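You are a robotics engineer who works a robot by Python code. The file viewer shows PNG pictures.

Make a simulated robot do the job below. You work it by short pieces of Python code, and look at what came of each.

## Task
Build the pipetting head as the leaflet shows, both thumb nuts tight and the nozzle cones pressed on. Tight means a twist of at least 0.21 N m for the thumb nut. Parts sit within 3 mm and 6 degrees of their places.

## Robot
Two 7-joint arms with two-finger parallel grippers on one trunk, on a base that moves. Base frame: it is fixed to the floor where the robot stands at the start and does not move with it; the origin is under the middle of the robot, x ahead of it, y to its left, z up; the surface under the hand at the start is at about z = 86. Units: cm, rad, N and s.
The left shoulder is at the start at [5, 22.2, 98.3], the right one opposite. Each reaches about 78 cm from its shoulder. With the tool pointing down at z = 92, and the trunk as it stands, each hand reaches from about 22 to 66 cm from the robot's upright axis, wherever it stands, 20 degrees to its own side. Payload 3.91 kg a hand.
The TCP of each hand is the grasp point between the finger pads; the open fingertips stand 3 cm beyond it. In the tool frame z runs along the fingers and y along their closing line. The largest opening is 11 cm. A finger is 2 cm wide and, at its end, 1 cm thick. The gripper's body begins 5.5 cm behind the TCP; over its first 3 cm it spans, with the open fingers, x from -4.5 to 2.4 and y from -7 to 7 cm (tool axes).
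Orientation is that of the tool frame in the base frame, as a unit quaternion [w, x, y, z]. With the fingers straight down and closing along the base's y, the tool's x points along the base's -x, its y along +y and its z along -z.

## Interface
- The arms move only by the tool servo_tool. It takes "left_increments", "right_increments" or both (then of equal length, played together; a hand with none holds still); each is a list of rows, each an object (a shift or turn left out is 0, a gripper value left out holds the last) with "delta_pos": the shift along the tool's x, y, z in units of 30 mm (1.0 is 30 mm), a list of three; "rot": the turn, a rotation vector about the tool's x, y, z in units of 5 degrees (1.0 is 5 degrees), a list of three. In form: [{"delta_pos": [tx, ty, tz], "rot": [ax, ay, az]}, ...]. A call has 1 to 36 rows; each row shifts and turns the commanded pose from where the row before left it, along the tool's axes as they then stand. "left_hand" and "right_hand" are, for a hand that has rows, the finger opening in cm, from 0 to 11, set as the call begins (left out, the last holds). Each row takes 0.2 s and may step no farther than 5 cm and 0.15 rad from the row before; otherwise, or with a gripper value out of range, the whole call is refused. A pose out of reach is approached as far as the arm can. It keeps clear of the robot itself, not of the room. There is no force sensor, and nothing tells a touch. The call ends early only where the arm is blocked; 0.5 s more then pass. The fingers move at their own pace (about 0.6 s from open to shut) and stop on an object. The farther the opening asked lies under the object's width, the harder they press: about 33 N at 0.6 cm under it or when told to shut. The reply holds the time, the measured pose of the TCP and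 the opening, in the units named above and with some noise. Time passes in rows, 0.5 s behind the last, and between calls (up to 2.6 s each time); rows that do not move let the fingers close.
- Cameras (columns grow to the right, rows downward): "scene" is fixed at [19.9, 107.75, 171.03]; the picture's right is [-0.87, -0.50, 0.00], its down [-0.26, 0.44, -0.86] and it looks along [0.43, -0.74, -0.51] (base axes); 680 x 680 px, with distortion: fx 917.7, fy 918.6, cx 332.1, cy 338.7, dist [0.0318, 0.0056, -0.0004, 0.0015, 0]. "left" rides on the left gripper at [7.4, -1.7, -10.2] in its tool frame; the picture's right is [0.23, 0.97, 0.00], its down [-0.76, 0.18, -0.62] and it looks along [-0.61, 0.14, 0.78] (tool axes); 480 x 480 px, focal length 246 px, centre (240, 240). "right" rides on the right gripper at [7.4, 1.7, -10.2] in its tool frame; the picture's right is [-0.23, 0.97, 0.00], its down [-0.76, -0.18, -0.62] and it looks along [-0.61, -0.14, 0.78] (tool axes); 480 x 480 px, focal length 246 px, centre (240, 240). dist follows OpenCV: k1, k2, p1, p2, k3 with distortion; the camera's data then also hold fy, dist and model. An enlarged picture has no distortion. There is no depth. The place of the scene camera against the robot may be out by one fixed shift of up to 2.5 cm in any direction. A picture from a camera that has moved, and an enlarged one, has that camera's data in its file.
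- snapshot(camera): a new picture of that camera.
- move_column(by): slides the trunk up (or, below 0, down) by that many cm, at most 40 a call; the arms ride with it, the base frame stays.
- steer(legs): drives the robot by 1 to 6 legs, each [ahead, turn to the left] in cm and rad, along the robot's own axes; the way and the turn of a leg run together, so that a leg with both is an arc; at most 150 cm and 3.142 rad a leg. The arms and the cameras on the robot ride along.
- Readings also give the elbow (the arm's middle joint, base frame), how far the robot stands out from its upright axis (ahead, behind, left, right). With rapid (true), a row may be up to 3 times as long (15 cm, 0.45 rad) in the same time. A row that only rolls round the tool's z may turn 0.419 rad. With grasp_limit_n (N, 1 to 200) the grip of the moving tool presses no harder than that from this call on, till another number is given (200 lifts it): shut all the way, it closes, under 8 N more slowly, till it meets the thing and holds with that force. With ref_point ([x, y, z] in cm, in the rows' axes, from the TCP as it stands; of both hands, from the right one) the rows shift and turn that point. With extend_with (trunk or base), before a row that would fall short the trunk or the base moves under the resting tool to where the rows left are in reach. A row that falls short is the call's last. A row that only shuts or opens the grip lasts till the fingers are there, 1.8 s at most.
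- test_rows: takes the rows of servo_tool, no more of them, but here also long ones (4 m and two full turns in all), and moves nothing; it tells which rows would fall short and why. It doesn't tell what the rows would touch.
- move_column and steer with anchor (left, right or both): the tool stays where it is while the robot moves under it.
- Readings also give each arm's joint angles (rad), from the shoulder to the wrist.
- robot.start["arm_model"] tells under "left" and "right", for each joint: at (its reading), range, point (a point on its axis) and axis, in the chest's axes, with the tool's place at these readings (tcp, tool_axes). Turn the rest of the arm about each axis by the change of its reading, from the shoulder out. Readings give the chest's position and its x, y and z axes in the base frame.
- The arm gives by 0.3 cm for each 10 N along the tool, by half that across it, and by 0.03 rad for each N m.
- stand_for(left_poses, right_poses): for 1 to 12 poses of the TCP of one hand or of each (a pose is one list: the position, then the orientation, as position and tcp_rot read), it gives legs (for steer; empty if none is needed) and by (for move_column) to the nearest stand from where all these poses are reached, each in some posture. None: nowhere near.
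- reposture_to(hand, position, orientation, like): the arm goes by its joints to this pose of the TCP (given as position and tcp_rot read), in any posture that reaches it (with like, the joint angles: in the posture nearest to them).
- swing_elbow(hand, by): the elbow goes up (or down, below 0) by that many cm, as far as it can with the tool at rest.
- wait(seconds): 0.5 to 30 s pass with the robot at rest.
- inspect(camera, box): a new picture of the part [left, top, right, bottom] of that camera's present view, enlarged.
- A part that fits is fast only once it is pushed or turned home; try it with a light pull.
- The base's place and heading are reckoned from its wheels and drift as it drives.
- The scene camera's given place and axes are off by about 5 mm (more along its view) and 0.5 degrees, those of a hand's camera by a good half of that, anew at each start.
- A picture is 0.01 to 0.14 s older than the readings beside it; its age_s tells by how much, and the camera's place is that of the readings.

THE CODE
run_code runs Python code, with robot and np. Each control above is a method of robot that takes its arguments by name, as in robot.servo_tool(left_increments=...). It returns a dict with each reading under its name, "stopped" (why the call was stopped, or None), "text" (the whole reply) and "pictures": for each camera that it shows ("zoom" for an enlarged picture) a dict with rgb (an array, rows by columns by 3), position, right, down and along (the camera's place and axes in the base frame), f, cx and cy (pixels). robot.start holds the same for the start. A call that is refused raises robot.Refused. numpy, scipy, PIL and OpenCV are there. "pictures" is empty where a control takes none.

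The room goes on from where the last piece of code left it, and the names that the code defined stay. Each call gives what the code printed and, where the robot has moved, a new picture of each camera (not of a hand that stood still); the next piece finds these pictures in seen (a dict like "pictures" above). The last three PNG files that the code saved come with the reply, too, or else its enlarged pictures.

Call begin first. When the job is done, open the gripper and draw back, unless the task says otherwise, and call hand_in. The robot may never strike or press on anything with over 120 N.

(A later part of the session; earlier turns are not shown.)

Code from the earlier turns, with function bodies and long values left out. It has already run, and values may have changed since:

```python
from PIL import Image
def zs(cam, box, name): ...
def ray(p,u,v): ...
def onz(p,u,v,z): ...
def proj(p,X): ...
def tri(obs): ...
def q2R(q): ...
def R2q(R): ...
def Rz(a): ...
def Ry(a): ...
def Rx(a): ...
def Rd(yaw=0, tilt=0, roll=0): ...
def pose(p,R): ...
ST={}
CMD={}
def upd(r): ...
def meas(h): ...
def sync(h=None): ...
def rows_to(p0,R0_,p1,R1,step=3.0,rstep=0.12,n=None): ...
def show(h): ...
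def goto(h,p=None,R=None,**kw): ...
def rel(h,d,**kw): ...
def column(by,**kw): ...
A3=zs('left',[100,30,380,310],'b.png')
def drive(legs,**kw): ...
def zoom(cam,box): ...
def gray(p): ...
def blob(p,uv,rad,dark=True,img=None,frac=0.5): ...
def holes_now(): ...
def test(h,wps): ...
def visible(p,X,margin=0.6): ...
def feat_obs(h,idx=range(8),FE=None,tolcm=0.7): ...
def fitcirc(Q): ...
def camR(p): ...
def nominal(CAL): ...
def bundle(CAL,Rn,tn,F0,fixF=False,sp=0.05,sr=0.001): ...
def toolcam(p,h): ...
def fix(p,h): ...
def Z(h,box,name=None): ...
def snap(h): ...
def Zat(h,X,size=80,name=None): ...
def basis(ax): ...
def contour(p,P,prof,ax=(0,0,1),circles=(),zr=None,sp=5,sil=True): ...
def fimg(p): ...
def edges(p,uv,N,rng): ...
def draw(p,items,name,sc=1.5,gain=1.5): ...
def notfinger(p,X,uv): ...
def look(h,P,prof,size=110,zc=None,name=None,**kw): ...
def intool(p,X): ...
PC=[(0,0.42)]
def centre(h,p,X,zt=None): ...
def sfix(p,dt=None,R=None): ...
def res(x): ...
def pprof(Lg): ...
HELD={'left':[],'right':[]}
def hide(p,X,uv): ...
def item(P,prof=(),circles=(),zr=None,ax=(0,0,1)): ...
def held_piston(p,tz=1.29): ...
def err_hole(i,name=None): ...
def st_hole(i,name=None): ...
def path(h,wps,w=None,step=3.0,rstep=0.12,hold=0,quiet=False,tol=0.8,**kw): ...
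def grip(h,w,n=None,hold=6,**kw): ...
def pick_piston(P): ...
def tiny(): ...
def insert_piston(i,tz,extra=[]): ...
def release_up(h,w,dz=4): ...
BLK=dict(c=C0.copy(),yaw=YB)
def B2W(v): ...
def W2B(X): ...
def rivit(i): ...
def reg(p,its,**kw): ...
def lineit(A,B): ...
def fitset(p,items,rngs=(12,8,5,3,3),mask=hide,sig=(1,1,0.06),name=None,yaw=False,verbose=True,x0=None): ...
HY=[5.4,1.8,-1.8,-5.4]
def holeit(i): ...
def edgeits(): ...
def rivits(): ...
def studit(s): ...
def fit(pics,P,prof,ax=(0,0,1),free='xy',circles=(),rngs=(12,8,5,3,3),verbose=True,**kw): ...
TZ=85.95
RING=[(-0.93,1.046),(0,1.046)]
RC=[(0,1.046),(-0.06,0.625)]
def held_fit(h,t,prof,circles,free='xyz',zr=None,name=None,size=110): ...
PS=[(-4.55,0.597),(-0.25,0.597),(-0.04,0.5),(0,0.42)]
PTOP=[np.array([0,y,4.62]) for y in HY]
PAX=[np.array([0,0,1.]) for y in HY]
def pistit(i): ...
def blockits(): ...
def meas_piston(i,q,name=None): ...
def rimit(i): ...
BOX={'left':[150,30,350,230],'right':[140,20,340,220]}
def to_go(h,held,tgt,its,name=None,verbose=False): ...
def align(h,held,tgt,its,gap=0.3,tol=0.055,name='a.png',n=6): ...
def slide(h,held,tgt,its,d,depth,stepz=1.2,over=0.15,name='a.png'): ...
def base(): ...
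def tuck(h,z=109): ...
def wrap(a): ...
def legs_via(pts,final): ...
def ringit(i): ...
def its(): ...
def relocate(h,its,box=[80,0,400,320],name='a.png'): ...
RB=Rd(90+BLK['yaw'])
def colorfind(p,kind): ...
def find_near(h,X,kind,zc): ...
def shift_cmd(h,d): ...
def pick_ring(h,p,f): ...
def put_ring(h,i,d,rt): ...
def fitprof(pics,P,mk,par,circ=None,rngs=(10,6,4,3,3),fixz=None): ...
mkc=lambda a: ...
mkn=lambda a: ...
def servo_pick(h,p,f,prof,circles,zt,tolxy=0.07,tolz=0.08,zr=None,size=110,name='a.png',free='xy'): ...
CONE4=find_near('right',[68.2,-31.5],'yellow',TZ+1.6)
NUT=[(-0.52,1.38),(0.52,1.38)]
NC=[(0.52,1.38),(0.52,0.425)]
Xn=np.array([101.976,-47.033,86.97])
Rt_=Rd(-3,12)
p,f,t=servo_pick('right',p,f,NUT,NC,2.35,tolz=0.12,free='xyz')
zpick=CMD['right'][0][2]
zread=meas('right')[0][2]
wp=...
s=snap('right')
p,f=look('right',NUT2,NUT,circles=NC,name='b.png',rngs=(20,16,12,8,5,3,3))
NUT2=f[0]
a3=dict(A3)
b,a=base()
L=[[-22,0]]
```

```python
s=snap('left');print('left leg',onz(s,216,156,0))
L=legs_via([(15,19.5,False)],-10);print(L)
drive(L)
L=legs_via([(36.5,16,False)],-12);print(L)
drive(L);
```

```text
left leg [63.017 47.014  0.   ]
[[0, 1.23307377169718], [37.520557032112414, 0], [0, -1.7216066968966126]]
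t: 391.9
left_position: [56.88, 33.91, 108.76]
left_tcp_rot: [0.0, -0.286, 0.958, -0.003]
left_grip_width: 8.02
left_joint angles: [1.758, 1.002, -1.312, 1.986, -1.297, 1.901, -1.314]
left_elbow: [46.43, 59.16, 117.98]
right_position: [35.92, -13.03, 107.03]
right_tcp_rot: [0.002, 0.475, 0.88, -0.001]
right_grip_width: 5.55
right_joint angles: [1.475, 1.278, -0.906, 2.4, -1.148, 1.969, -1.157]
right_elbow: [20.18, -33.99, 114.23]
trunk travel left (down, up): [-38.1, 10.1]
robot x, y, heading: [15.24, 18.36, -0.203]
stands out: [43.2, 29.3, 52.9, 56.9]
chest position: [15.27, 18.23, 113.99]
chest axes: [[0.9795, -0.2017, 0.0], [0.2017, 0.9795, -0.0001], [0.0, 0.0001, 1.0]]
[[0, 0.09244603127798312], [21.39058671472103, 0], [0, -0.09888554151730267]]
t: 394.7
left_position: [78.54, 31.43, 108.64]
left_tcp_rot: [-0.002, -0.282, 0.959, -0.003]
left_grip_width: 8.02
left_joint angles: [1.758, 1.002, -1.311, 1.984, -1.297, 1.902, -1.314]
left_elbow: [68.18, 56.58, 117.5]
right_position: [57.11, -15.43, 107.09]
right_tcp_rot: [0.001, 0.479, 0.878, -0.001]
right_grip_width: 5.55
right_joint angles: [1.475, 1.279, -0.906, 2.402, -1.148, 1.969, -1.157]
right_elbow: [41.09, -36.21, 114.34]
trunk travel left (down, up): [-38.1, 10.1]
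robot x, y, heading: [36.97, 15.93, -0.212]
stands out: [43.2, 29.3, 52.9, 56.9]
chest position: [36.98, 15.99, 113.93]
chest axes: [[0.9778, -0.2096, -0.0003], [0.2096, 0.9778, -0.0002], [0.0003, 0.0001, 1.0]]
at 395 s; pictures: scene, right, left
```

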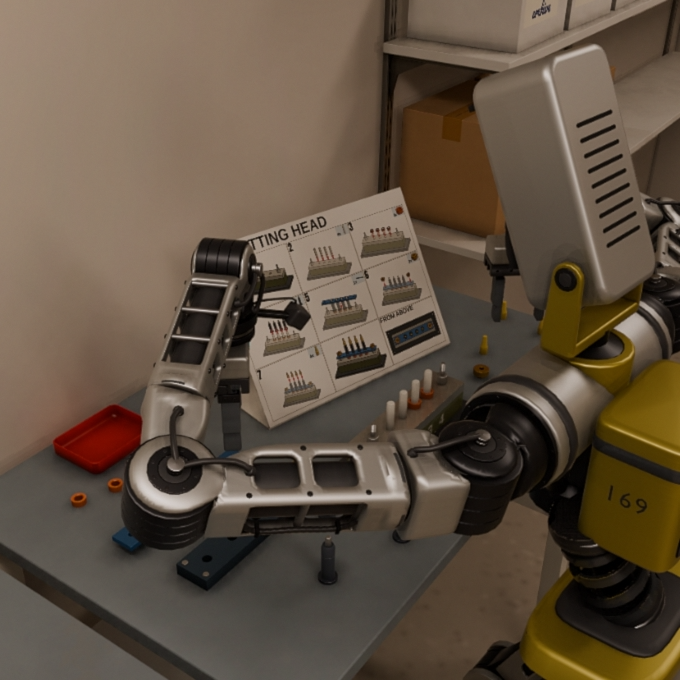

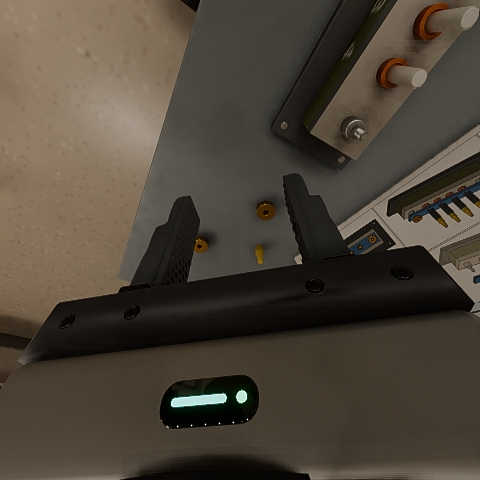

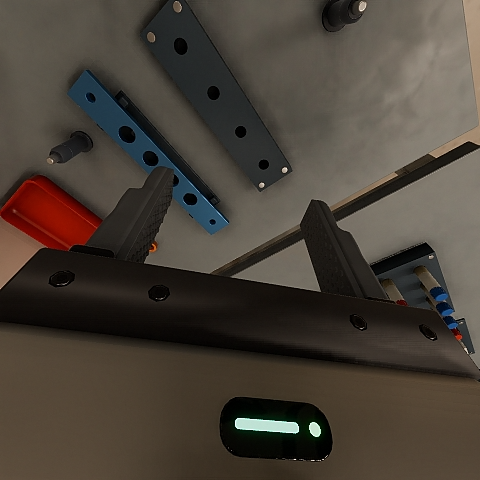

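```python
goto('right',[55,-30,107],Rd(-70),quiet=True)
path('left',[([72,14,107],Rd(60)),([68.5,3,107],RB)],w=11,hold=3)
relocate('left',its)
RBR=Rd(-90+BLK['yaw']);RB=Rd(90+BLK['yaw'])
wp=[([78,22,105],Rd(60)),([92,36,100],Rd(15)),([100,36.5,95],Rd(15))]
test('left',wp)
path('left',wp,w=4.2,hold=4)
for X in ([102,37.5],[100,32.2]): print(find_near('left',X,'orange',TZ+0.55))
```

```text
left t 398.9 p [ 68.46   2.69 107.24] err [-0.04 -0.31  0.24] roterr(deg) [ 0.16 -0.01  0.06] w 11.01 q [ 1.92  0.07 -1.5   1.65 -1.21  1.64  0.14]
set shift [-0.696 -1.173  0.058] yaw -1.48 n 172 inl 0.97 med 0.16
set shift [0.003 0.013 0.068] yaw -0.03 n 492 inl 0.76 med 0.31
{'c': array([68.   , -0.436, 92.136]), 'yaw': np.float64(-7.652734617888151)}
every row is in reach
left t 403.6 p [100.09  36.45  95.27] err [ 0.09 -0.05  0.27] roterr(deg) [-0.18 -0.37  0.29] w 4.24 q [ 1.58  0.69 -1.55  0.99 -1.58  1.59 -2.37]
Traceback (most recent call last):
  File "code71", line 9, in <module>
    for X in ([102,37.5],[100,32.2]): print(find_near('left',X,'orange',TZ+0.55))
                                            ~~~~~~~~~^^^^^^^^^^^^^^^^^^^^^^^^^^^
  File "code58", line 9, in find_near
    c.sort(key=lambda a:np.linalg.norm(a[0][:2]-np.array(X)[:2]));assert np.linalg.norm(c[0][0][:2]-np.array(X)[:2])<2.5;return c[0][0]
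                                                                         ^^^^^^^^^^^^^^^^^^^^^^^^^^^^^^^^^^^^^^^^^^^^^^^
AssertionError
at 404 s; pictures: scene, right, left, a.png
```

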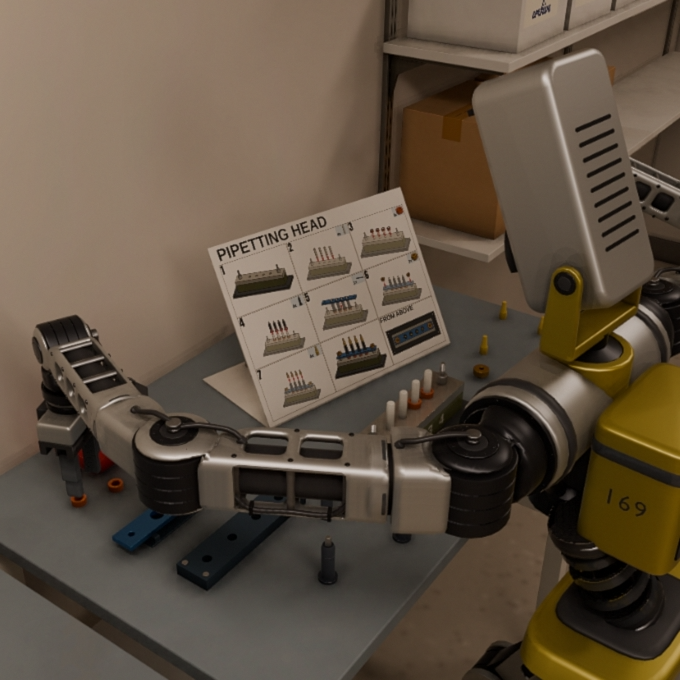

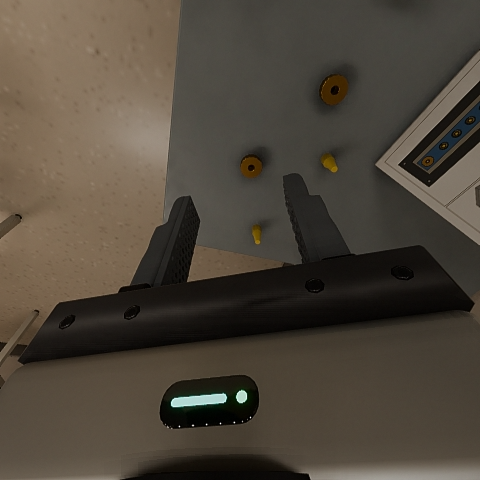

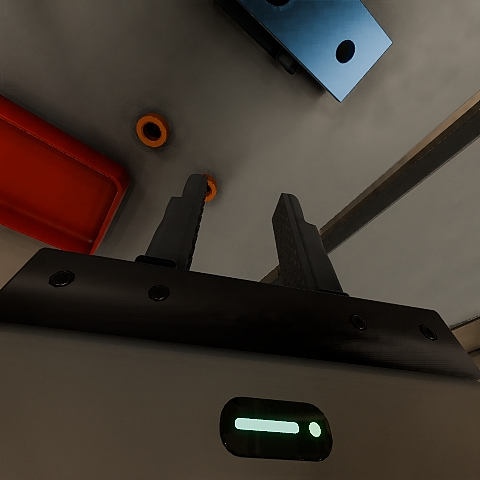

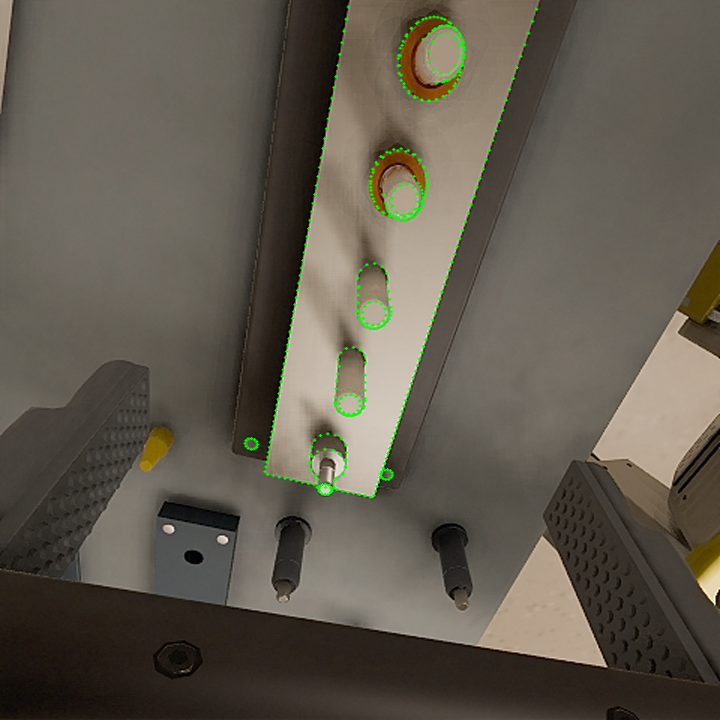

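```python
s=snap('left')
RA=onz(s,152,131,TZ+0.93);RBg=onz(s,203,189,TZ+0.93);print(RA,RBg)
for uv in [(0,98),(122,167),(131,182),(95,255)]: print('tray',onz(s,*uv,TZ+1.6))
for uv in [(340,101),(392,42)]: print('plate',onz(s,*uv,TZ+2.3))
```

```text
[100.981  29.63   86.88 ] [103.442  34.599  86.88 ]
tray [103.372  20.691  87.55 ]
tray [104.314  28.476  87.55 ]
tray [105.222  29.351  87.55 ]
tray [114.741  28.028  87.55 ]
plate [93.224 39.503 88.25 ]
plate [89.762 39.997 88.25 ]
at 404 s; pictures: none, as the robot has not moved
```

```python
shift_cmd('left',[0,-0.15,0.22])
test('left',[(RBg+[0,0,4.5],Rd(5)),(RBg+[0,0,2.2],Rd(5))])
goto('left',RA+[0,0,4.5],Rd(5),hold=3,w=4)
p,f=look('left',RA,RING,circles=RC,name='a.png',free='xyz',rngs=(16,12,8,5,3,3));print(intool(p,f[0]))
rt=pick_ring('left',p,f);rb=rt+[0,0,0.93]
def to_piston(i,rb):
    path('left',[([CMD['left'][0][0],CMD['left'][0][1],101],None),([80,22,104],Rd(60)),(B2W([0,HY[i]+2.6,4.62+rb[2]+3.5]),RB),(B2W([0,HY[i]+2.6,4.62+rb[2]+1.8]),RB)],hold=3)
    p=Z('left',BOX['left']);q=reg(p,its());dp=meas_piston(i,q)
    goto('left',B2W([0,HY[i],4.62+rb[2]+1.0]),hold=3)
    return align('left',rb,PTOP[i]+dp*0.7,its)
d=to_piston(0,rb)
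```

```text
every row is in reach
left t 404.9 p [101.04  29.83  91.24] err [ 0.059  0.2   -0.14 ] roterr(deg) [0.23 0.01 0.16] w 4.01 q [ 1.51  0.5  -1.56  0.85 -1.6   1.52 -2.49]
fit [101.075  29.592  86.905] tilt deg [0. 0.] dr 0.000 n 240 inl 0.98 med 0.09
[-0.005 -0.211  4.375]
in tool [0.098 0.065 2.5  ]
in tool [-0.04   0.027  2.241]
left t 410.3 p [100.99  29.69  89.2 ] err [ 0.068  0.218 -0.142] roterr(deg) [0.11 0.   0.27] w 1.93 q [ 1.48  0.49 -1.57  0.83 -1.61  1.48 -2.5 ]
fit [100.993  29.772  89.837] tilt deg [-0.08 -0.04] dr 0.000 n 183 inl 0.95 med 0.19
ring in tool [-0.004  0.007  2.262]
left t 415.7 p [ 69.39   7.8  101.65] err [ 0.324  0.307 -0.098] roterr(deg) [ 0.08 -0.09  0.11] w 1.93 q [ 1.81  0.25 -1.56  1.88 -1.33  1.57  0.15]
set shift [0.023 0.025 0.066] yaw 0.00 n 278 inl 0.76 med 0.64
fit [68.736  4.925 96.756] tilt deg [0. 0.] dr 0.000 n 62 inl 0.77 med 0.12
piston 0 [0.015 0.011 0.   ]
left t 416.6 p [ 68.74   5.18 100.77] err [ 0.02   0.264 -0.178] roterr(deg) [ 0.08 -0.09  0.11] w 1.93 q [ 1.79  0.16 -1.57  1.82 -1.35  1.56  0.16]
to go [-0.047 -0.253 -0.695] sh [-0.049 -0.036  0.058] n 361 inl 0.63
to go [-0.015  0.087 -0.304] sh [0.018 0.024 0.04 ] n 385 inl 0.62
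to go [-0.028  0.074 -0.317] sh [0.017 0.024 0.046] n 384 inl 0.63
to go [-0.026  0.074 -0.309] sh [0.018 0.019 0.044] n 384 inl 0.62
to go [ 0.068 -0.112 -0.422] sh [0.055 0.046 0.022] n 379 inl 0.62
to go [ 0.023 -0.017 -0.195] sh [-0.002  0.019  0.009] n 386 inl 0.63
at 421 s; pictures: scene, left, b.png, a.png
```

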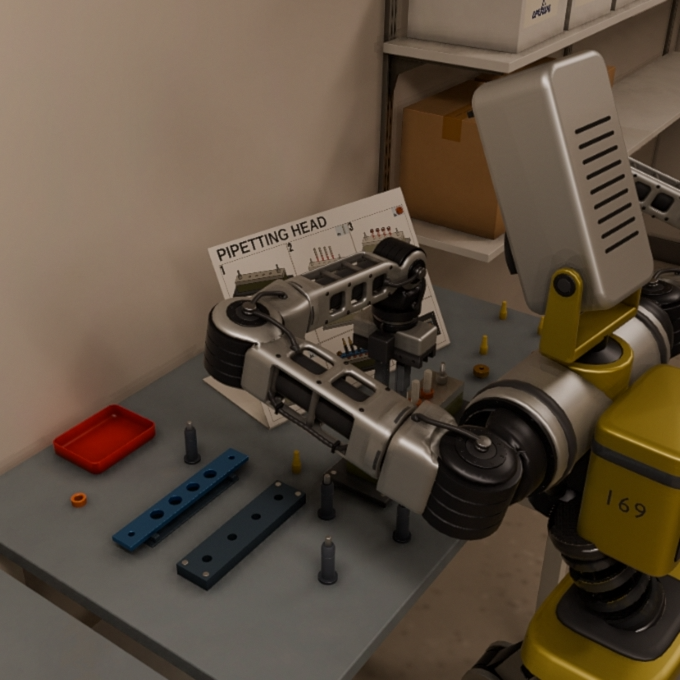

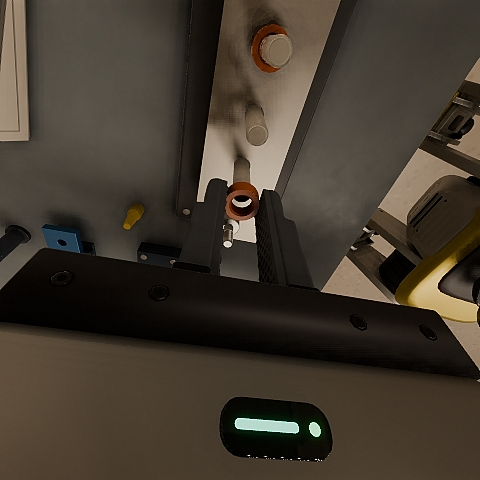

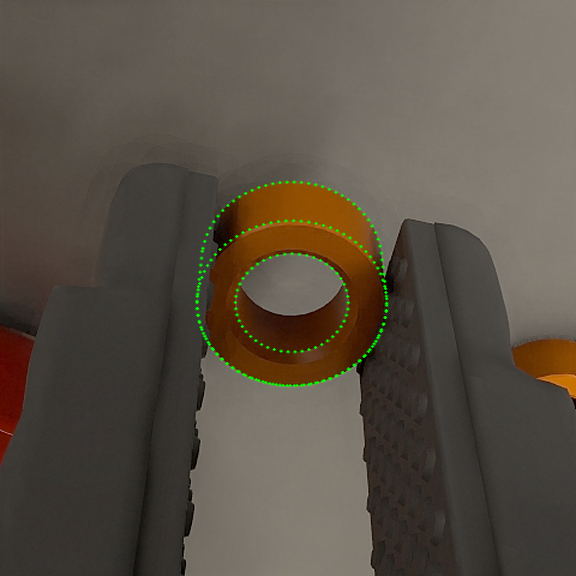

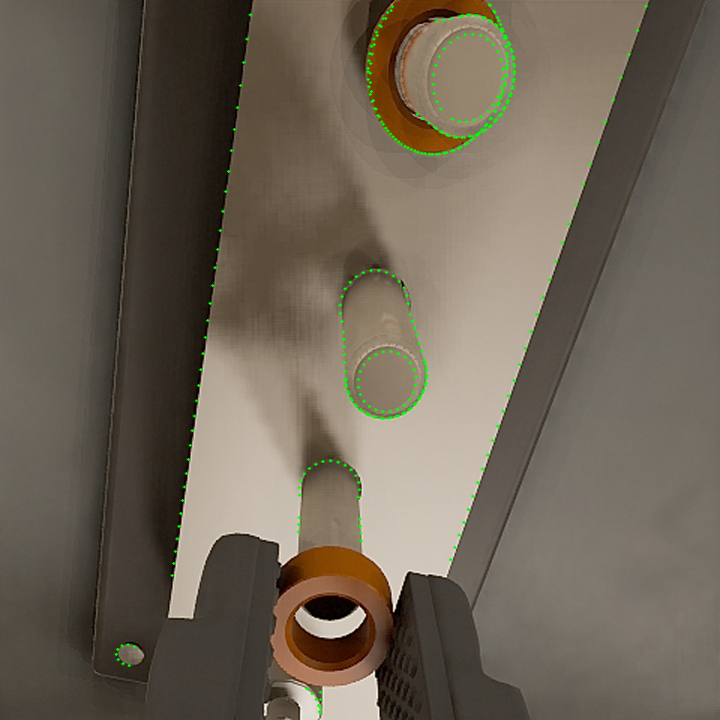

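```python
put_ring('left',0,d,rt)
path('left',[([70,8,104],None),([80,22,104],Rd(60)),([94,33,99],Rd(5)),(RBg+[0,0,4.5],Rd(5))],w=4,hold=3)
p,f=look('left',RBg,RING,circles=RC,name='a.png',free='xyz',rngs=(20,16,12,8,5,3,3));print(intool(p,f[0]))
assert abs(f[0][2]-86.88)<0.25
rt=pick_ring('left',p,f);rb=rt+[0,0,0.93]
goto('left',[98,33,97],quiet=True)
d=to_piston(1,rb)
```

```text
to go [-0.03   0.     0.828] sh [0.061 0.034 0.088] n 394 inl 0.62
fit [68.807  4.942 96.955] tilt deg [-0.1  -0.25] dr 0.000 n 122 inl 0.80 med 0.22
[-0.     0.009  2.254]
to go [-0.035 -0.002  2.098] sh [-0.03   0.032  0.055] n 475 inl 0.59
to go [-0.008  0.003  3.312] sh [-0.007 -0.079 -0.02 ] n 432 inl 0.53
to go [0.002 0.024 4.53 ] sh [ 0.015 -0.003  0.12 ] n 433 inl 0.49
to go [-0.015  0.028  4.642] sh [0.084 0.097 0.09 ] n 441 inl 0.58
left t 427.2 p [68.75  4.98 95.37] err [0.121 0.204 0.003] roterr(deg) [ 0.15 -0.17  0.11] w 1.93 q [ 1.7   0.14 -1.66  1.83 -1.46  1.47  0.18]
left t 435.1 p [103.46  34.87  91.39] err [0.018 0.271 0.01 ] roterr(deg) [ 0.12 -0.11  0.16] w 4.04 q [ 1.51  0.47 -1.57  0.59 -1.58  1.52 -2.72]
fit [103.41   34.65   86.945] tilt deg [0. 0.] dr 0.000 n 241 inl 0.98 med 0.09
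[ 0.095 -0.183  4.414]
in tool [-0.023  0.068  2.404]
in tool [0.067 0.017 2.304]
left t 440.3 p [103.43  34.51  89.23] err [ 0.049  0.035 -0.154] roterr(deg) [ 0.12 -0.22  0.16] w 2.01 q [ 1.48  0.45 -1.57  0.57 -1.59  1.48 -2.72]
fit [103.523  34.666  89.955] tilt deg [-0.09 -0.27] dr 0.000 n 198 inl 0.94 med 0.17
ring in tool [0.049 0.007 2.33 ]
left t 446.8 p [ 68.51   3.88 101.67] err [-0.076 -0.045 -0.146] roterr(deg) [-0.09 -0.08 -0.21] w 2.01 q [ 1.81  0.12 -1.55  1.78 -1.34  1.57  0.16]
set shift [-0.013 -0.079 -0.056] yaw 0.00 n 412 inl 0.64 med 0.74
fit [68.243  1.356 96.756] tilt deg [0. 0.] dr 0.000 n 63 inl 0.67 med 0.43
piston 1 [0.001 0.008 0.   ]
left t 447.7 p [ 68.24   1.46 100.95] err [-0.     0.112 -0.066] roterr(deg) [ 0.08 -0.09 -0.21] w 2.01 q [ 1.79  0.03 -1.56  1.69 -1.35  1.56  0.16]
to go [ 0.133 -0.139 -0.838] sh [ 0.039 -0.077  0.077] n 423 inl 0.52
to go [-0.043 -0.05  -0.35 ] sh [-0.018 -0.102  0.117] n 449 inl 0.55
to go [-0.085  0.057 -0.367] sh [-0.029 -0.033  0.166] n 448 inl 0.55
to go [-0.013  0.031 -0.198] sh [ 0.024 -0.077  0.138] n 454 inl 0.53
at 450 s; pictures: scene, left, b.png, a.png
```

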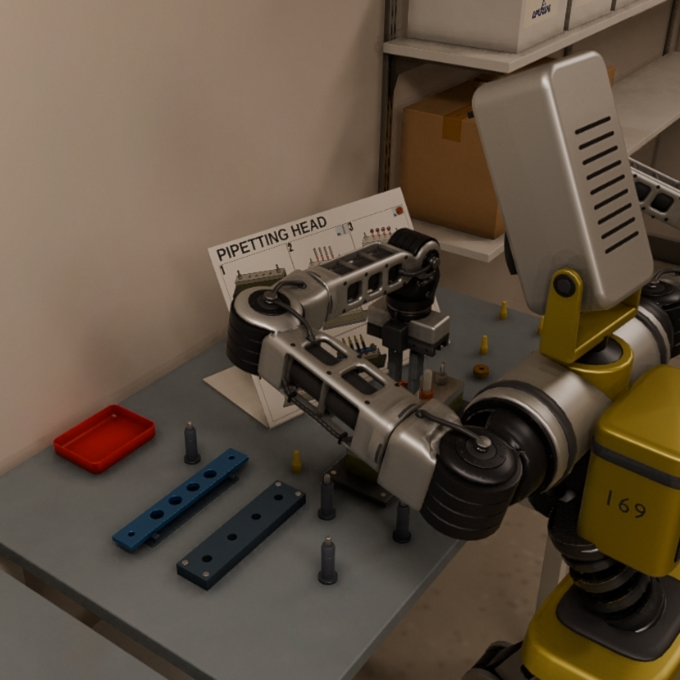

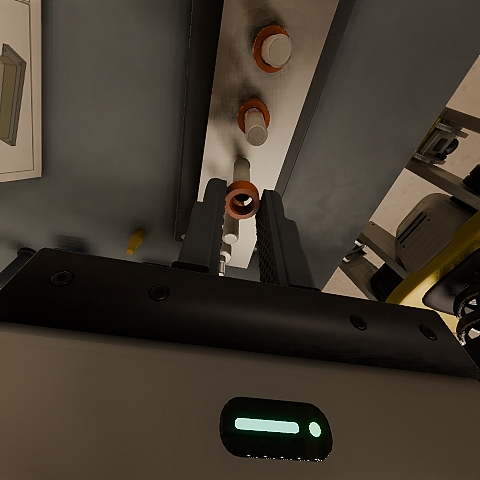

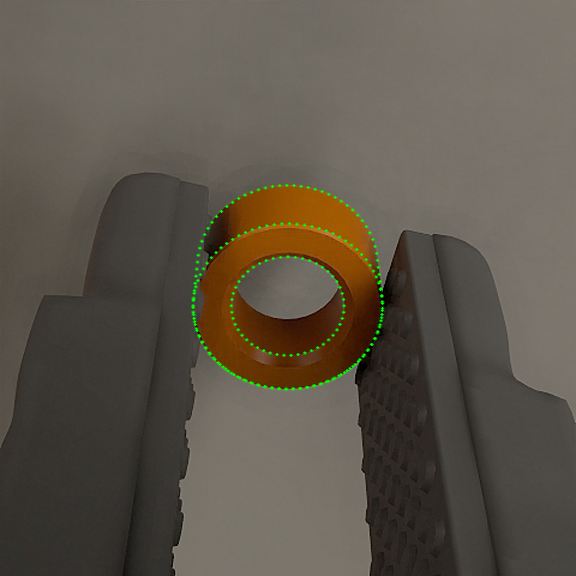

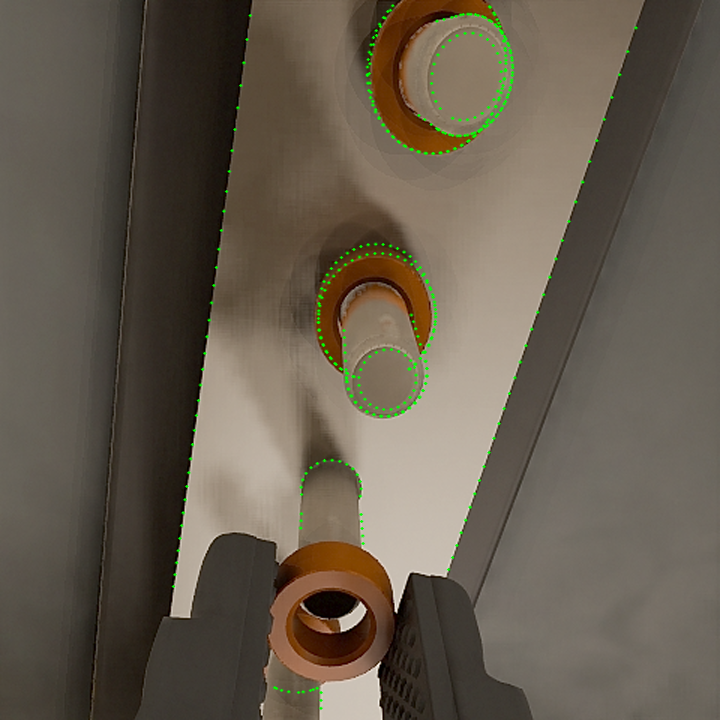

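```python
put_ring('left',1,d,rt)
path('left',[([70,8,105],None),([76,22,104],Rd(50)),([86,21,100],Rd(0,20))],w=7,hold=4)
s=snap('left');BAR1=np.array([94.5,19.5,TZ])
W1=Zat('left',BAR1+[0,0,3.3],130,'a.png')
goto('left',[93.5,24,101],Rd(-40+60,0),hold=3)
goto('left',[94,18,101],Rd(50,0),hold=3)
W2=Zat('left',BAR1+[0,0,3.3],130,'b.png')
```

```text
to go [-0.068  0.077  1.072] sh [0.    0.02  0.118] n 505 inl 0.51
fit [68.304  1.288 96.742] tilt deg [-0.1  0. ] dr 0.000 n 135 inl 0.78 med 0.26
[0.054 0.009 2.321]
to go [-0.108 -0.039  2.253] sh [-0.011 -0.102  0.064] n 534 inl 0.48
to go [ 0.047 -0.064  3.385] sh [-0.028  0.028  0.085] n 516 inl 0.48
to go [0.032 0.024 4.715] sh [ 0.078 -0.059  0.24 ] n 517 inl 0.42
to go [0.031 0.025 4.752] sh [ 0.073 -0.06   0.235] n 518 inl 0.37
left t 456.5 p [68.32  1.37 95.54] err [0.107 0.156 0.031] roterr(deg) [-0.01 -0.16 -0.21] w 2.01 q [ 1.7   0.02 -1.66  1.71 -1.45  1.48  0.17]
left t 463.7 p [86.23 21.29 99.82] err [ 0.23  0.29 -0.18] roterr(deg) [0.21 0.19 0.15] w 7.05 q [ 1.69  0.72 -1.57  1.92 -1.8   1.56 -1.73]
left t 465.4 p [ 93.75  24.24 100.98] err [ 0.25  0.24 -0.02] roterr(deg) [ 0.07  0.25 -0.08] w 7.05 q [ 1.68  0.58 -1.52  1.28 -1.52  1.7  -1.88]
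left t 467.1 p [ 94.1   18.1  100.97] err [ 0.1   0.1  -0.03] roterr(deg) [ 0.15 -0.06  0.16] w 7.05 q [ 1.68  0.39 -1.52  1.13 -1.52  1.7  -1.31]
at 467 s; pictures: scene, left, a.png, b.png
```

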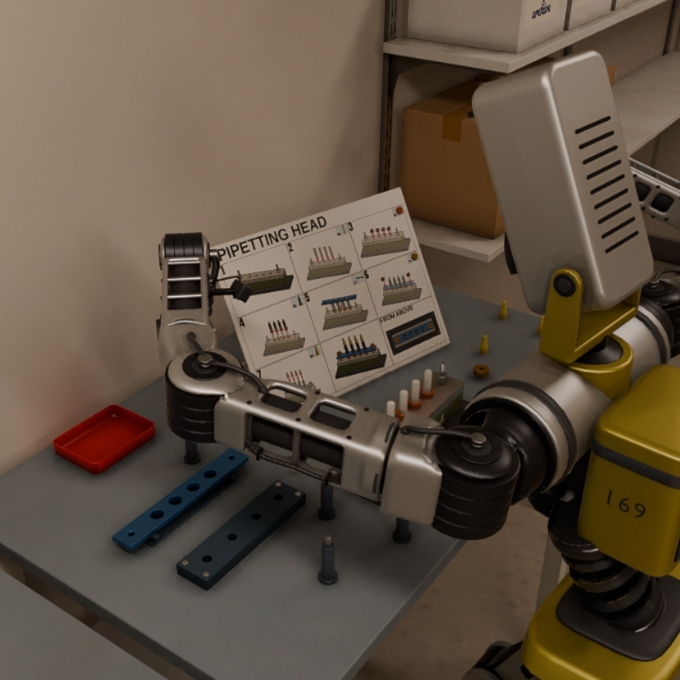

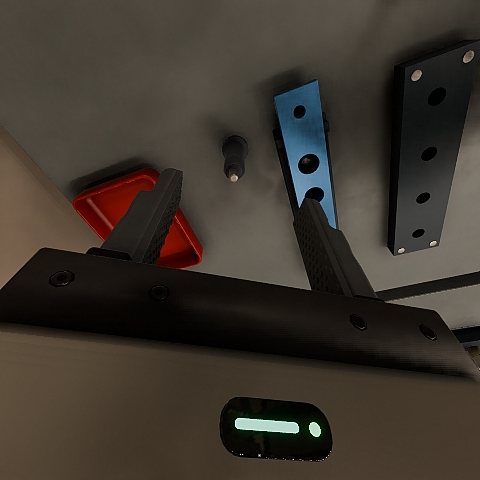

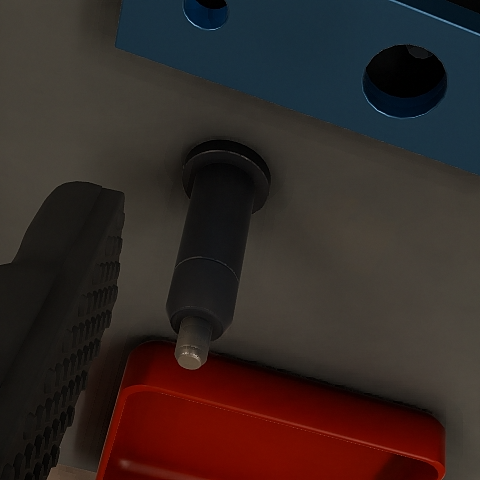

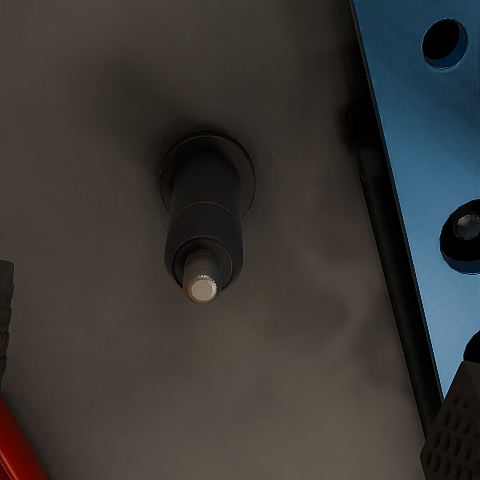

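```python
Xb,e=tri([(W1,190,358),(W2,202,290)]);print(Xb,e,Xb[2]-TZ)
H=Xb[2]-TZ
mkb=lambda a:[(0,a[0]),(a[1],a[0]),(a[1],a[2]),(a[3],a[2]),(a[4],a[5]),(a[4],a[6]),(a[7]-0.15,a[6]),(a[7],a[6]-0.12)]
Pb,pb=fitprof([W1,W2],[Xb[0],Xb[1],TZ],mkb,[1.27,0.5,0.9,H-1.65,H-1.2,0.65,0.39,H],circ=lambda a:[(a[1],a[0])],rngs=(10,6,4,3,3))
Image.fromarray(np.hstack([draw(g,[(Pb,mkb(pb),(0,0,1),[(pb[1],pb[0]),(pb[4],pb[5])])],None,sc=2.5,gain=2.4)[280:980,300:750] for g in (W1,W2)])).save('a.png')
zs('scene',[300,525,360,590],'b.png');
```

```text
[95.12  18.748 92.928] [0.027469903224145917, 0.02746990322415029] 6.977973833332314
P [95.141 18.772 86.148] par [1.283 0.421 0.889 5.    5.699 0.707 0.353 6.977] inl 0.76
at 467 s; pictures: a.png, b.png
```

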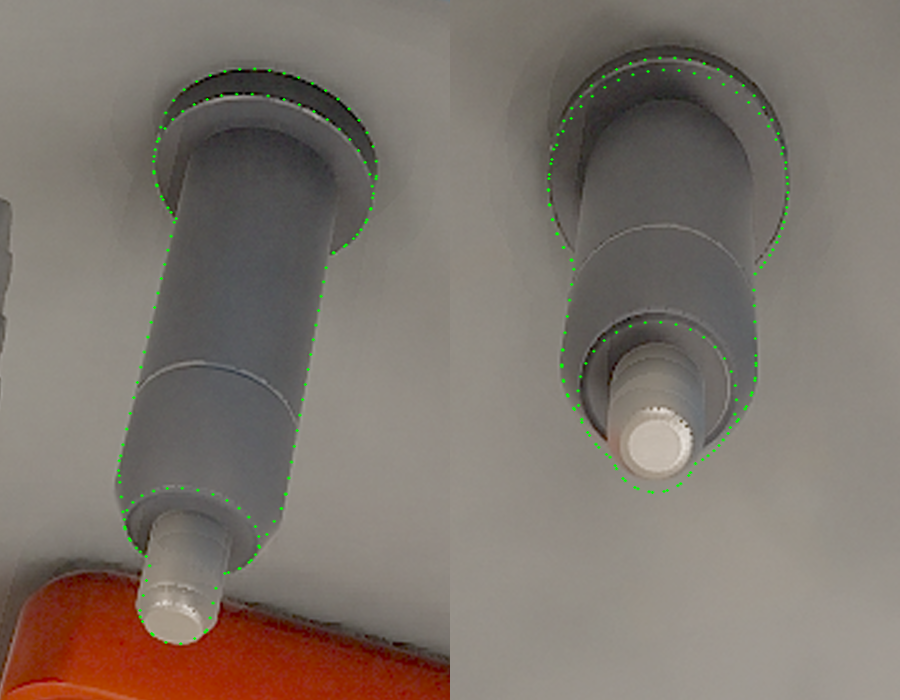

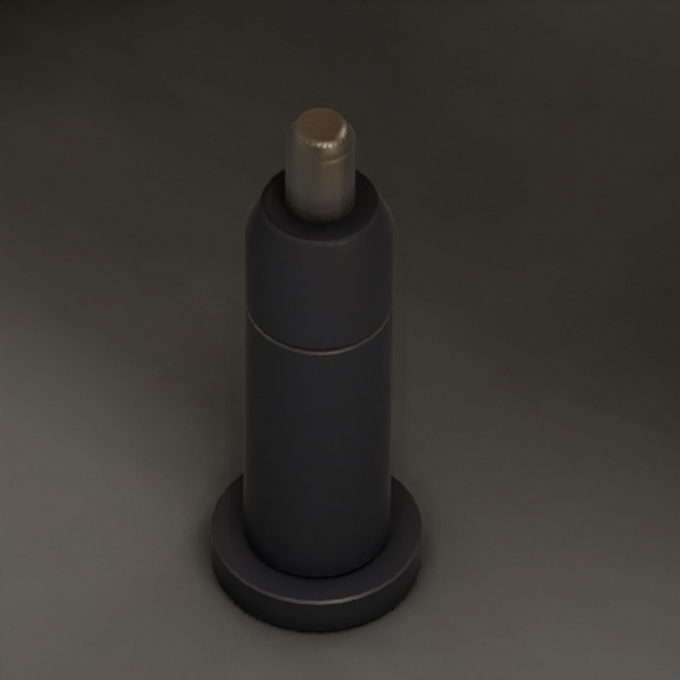

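```python
TZ=85.98
mkb=lambda a:[(0,a[0]),(a[1],a[0]),(a[1],a[2]),(a[3],a[2]),(a[4],a[5]),(a[4],a[6]),(a[7]-0.22,a[6]),(a[7],a[6]-0.12)]
cb=lambda a:[(a[1],a[0]),(a[4],a[5]),(a[7],a[6]-0.13)]
Pb,pb=fitprof([W1,W2],[Xb[0],Xb[1],TZ],mkb,[1.29,0.5,0.9,5.2,5.72,0.7,0.41,6.95],circ=cb,rngs=(4,3,3,2))
Image.fromarray(np.hstack([draw(g,[(Pb,mkb(pb),(0,0,1),cb(pb))],None,sc=2.5,gain=2.4)[280:980,300:750] for g in (W1,W2)])).save('a.png')
zb=sfix(Z('scene',[300,525,360,590]))
P0=onz(zb,317,565,TZ);Ps,ps=fitprof([zb],P0,mkb,[1.29,0.5,0.9,5.2,5.72,0.7,0.41,6.95],circ=cb,rngs=(8,6,4,3),fixz=True)
_=draw(zb,[(Ps,mkb(ps),(0,0,1),cb(ps))],'b.png',sc=1.2,gain=2.2)
```

```text
P [95.141 18.773 86.147] par [1.283 0.422 0.888 5.092 5.728 0.683 0.354 6.653] inl 0.76
P [64.649 32.195 85.98 ] par [1.29  0.477 0.885 5.374 5.853 0.699 0.408 6.976] inl 0.73
at 467 s; pictures: a.png, b.png
```

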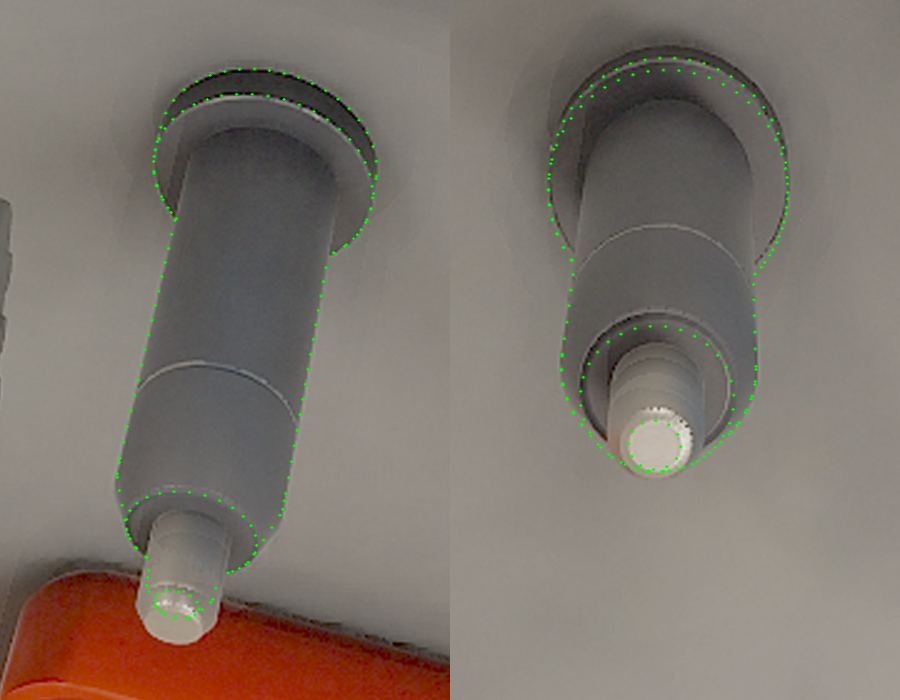

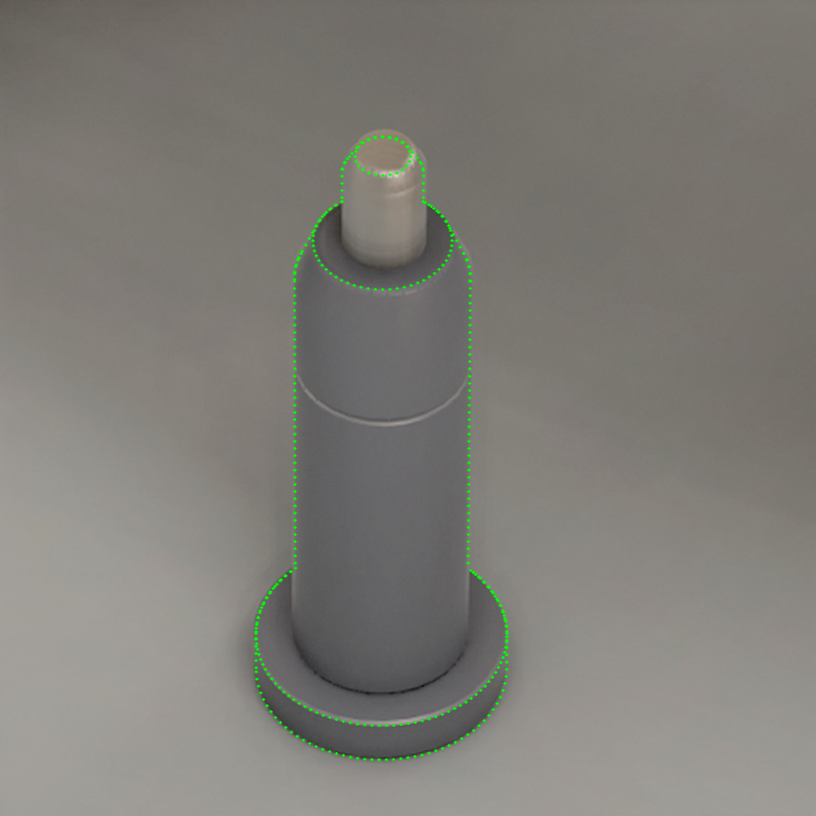

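```python
BAR=[(0,1.29),(0.48,1.29),(0.48,0.89),(5.3,0.89),(5.8,0.7),(5.8,0.41),(6.78,0.41),(7.02,0.29)];BC=[(0.46,1.28),(5.78,0.7),(7.02,0.28)]
BLK['c'][2]+=0.07;TZ=86.05
def pick_barrel(X,R):
    X=np.array([X[0],X[1],TZ])
    goto('left',X+[0,0,7.02+4.0],R,w=4.4,hold=4)
    p,f=look('left',X,BAR,circles=BC,name='a.png',size=130,rngs=(20,16,12,8,5,3,3));print(intool(p,f[0]))
    p,f,t=servo_pick('left',p,f,BAR,BC,6.15,tolz=0.2,size=130)
    fz=fit(p,f[0],BAR,circles=BC,mask=notfinger,free='xyz',rngs=(4,3,3))
    grip('left',0,20);assert 1.5<ST['left_grip_width']<1.9
    rel('left',[0,0,3],step=1.2,hold=2,quiet=True)
    b1,a1=held_fit('left',t,BAR,BC,'xyz',name='b.png',size=130);b2,a2=held_fit('left',t,BAR,BC,'xyab',size=130);print(b1,b2,a2)
    b=(b1+b2)/2;HELD['left']=[((-1.33,-1.33,b[2]-0.55),(1.33,1.33,b[2])),((-0.92,-0.92,b[2]-7.1),(0.92,0.92,b[2]))]
    return b
bb=pick_barrel([95.14,18.77],Rd(50))
```

```text
left t 468.8 p [95.17 18.88 97.07] err [0.03 0.11 0.  ] roterr(deg) [ 0.05 -0.1   0.16] w 4.67 q [ 1.61  0.4  -1.55  1.1  -1.56  1.63 -1.35]
fit [95.168 18.714 86.05 ] tilt deg [0. 0.] dr 0.000 n 250 inl 0.71 med 0.59
[ 0.172 -0.07  11.018]
in tool [ 0.084 -0.134  6.481]
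in tool [0.011 0.05  6.153]
fit [95.253 18.679 85.961] tilt deg [0. 0.] dr 0.000 n 316 inl 0.74 med 0.52
left t 475.0 p [95.22 18.58 92.26] err [0.089 0.101 0.041] roterr(deg) [ 0.26 -0.01  0.16] w 1.69 q [ 1.55  0.39 -1.62  1.1  -1.56  1.52 -1.35]
fit [95.246 18.736 88.872] tilt deg [ 0.07 -0.16] dr 0.000 n 223 inl 0.47 med 1.03
fit [95.26  18.679 88.968] tilt deg [-0.49 -0.09] dr 0.000 n 230 inl 0.66 med 0.63
[-0.062  0.002  6.249] [-0.026 -0.046  6.153] [ 0.005  0.008 -1.   ]
at 476 s; pictures: scene, left, a.png, b.png
```

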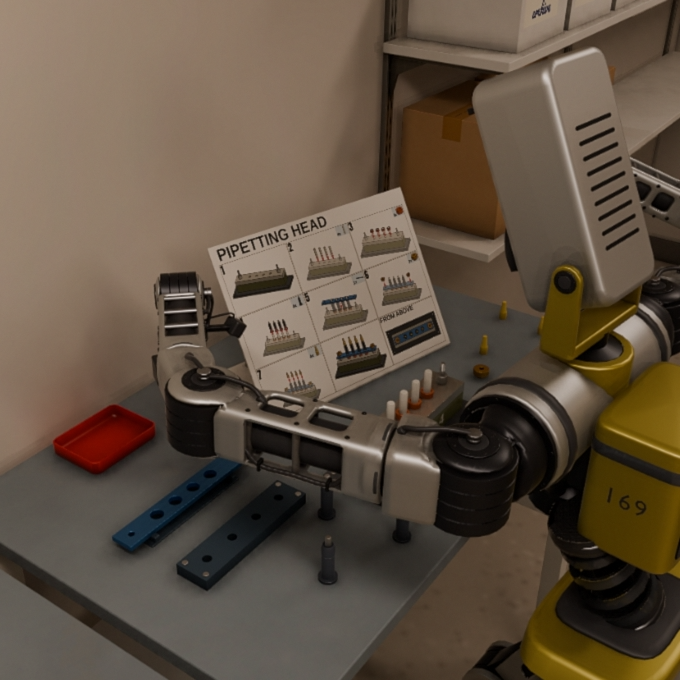

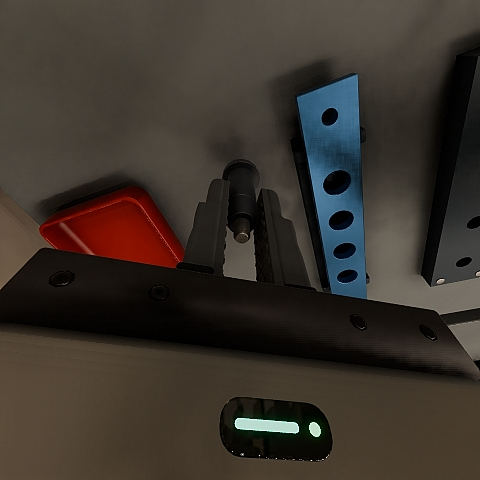

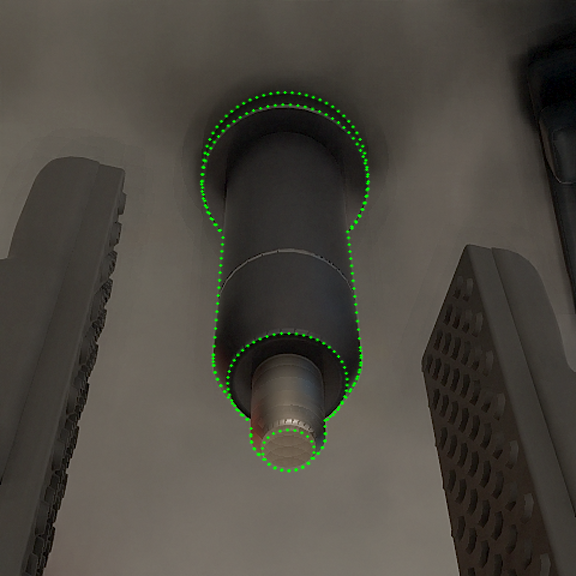

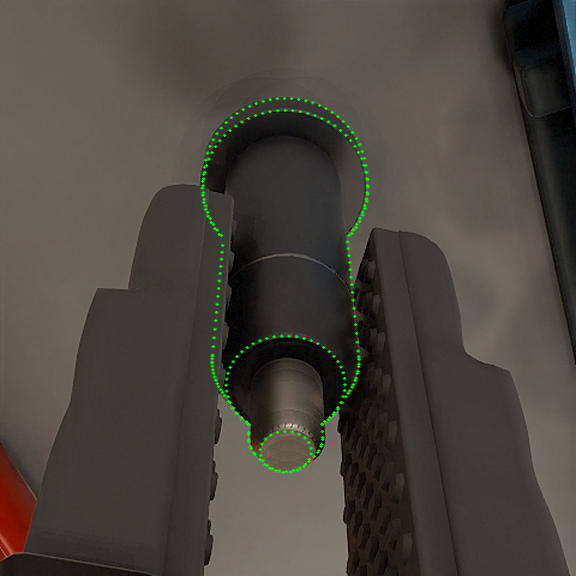

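```python
BARON=[False]*4
RTOP=[np.array([0,y,0.98]) for y in HY]
BBASE=[np.array([0,y,1.0]) for y in HY]
def ringit(i): return item(B2W(RTOP[i]),RING,RC[:1])
def barit(i): return item(B2W(BBASE[i]),BAR,BC)
def its(): return blockits()+[barit(k) if BARON[k] else pistit(k) for k in range(4)]+[ringit(k) for k in range(4) if not BARON[k]]
def remeasure(h,idx):
    p=Z(h,[120,0,380,260]);q=reg(p,its(),verbose=False);q=reg(q,blockits(),rngs=(3,3),sig=(0.2,0.05,0.06),name='c.png')
    for i in idx:
        uv=proj(q,B2W(PTOP[i]))
        if uv.min()<25 or uv.max()>455: continue
        f=fit(q,B2W(PTOP[i]),PS,circles=PC,zr=(-1.5,0),free='xy',mask=hide,rngs=(5,3,3),verbose=False);dp=W2B(f[0])-[0,HY[i],4.62]
        f=fit(q,B2W(RTOP[i]),RING,circles=RC[:1],free='xy',mask=hide,rngs=(5,3,3),verbose=False);dr=W2B(f[0])-[0,HY[i],0.98]
        print('piston',i,dp,'ring',dr)
        if np.linalg.norm(dp)<0.3: PTOP[i]=np.array([0,HY[i],4.62])+dp;PAX[i]=np.array([dp[0]/5.4,dp[1]/5.4,1])
        if np.linalg.norm(dr)<0.15: RTOP[i]=np.array([0,HY[i],0.98])+dr
def barrel_to(i,bb):
    zc=108
    path('left',[([CMD['left'][0][0],CMD['left'][0][1],101],None),([79,17,zc],Rd(65)),(B2W([0,HY[i]+3.2,zc-92.2]),RB)],hold=2,quiet=True)
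    if i==0: goto('left',B2W([0,HY[i]+3.2,4.62+bb[2]+1.8]),hold=3,quiet=True)
    else: rel('left',[0,0,0],hold=2,quiet=True)
    remeasure('left',range(i,4))
    path('left',[(B2W([0,HY[i],CMD['left'][0][2]-BLK['c'][2]]),None),(B2W([0,HY[i],4.62+bb[2]+1.0]),None,1.5)],hold=3)
    return align('left',bb,PTOP[i],its)
shift_cmd('left',[0.08,0.1,0])
d=barrel_to(0,bb)
Z('scene',[360,330,460,430],'b.png');
```

```text
set shift [-0.012 -0.001  0.014] yaw 0.00 n 119 inl 0.94 med 0.37
piston 0 [0.025 0.018 0.   ] ring [ 0.017 -0.028  0.   ]
piston 1 [ 0.045 -0.018  0.   ] ring [0.045 0.005 0.   ]
left t 481.8 p [ 68.7    4.81 103.86] err [-0.02  -0.106 -0.167] roterr(deg) [ 0.24 -0.1   0.11] w 1.69 q [ 1.85  0.14 -1.52  1.78 -1.29  1.61  0.15]
to go [-0.079  0.029 -0.878] sh [-0.062 -0.031 -0.038] n 440 inl 0.56
to go [ 0.044 -0.021 -0.401] sh [-0.038 -0.004 -0.044] n 439 inl 0.58
at 483 s; pictures: scene, left, c.png, a.png, b.png
```

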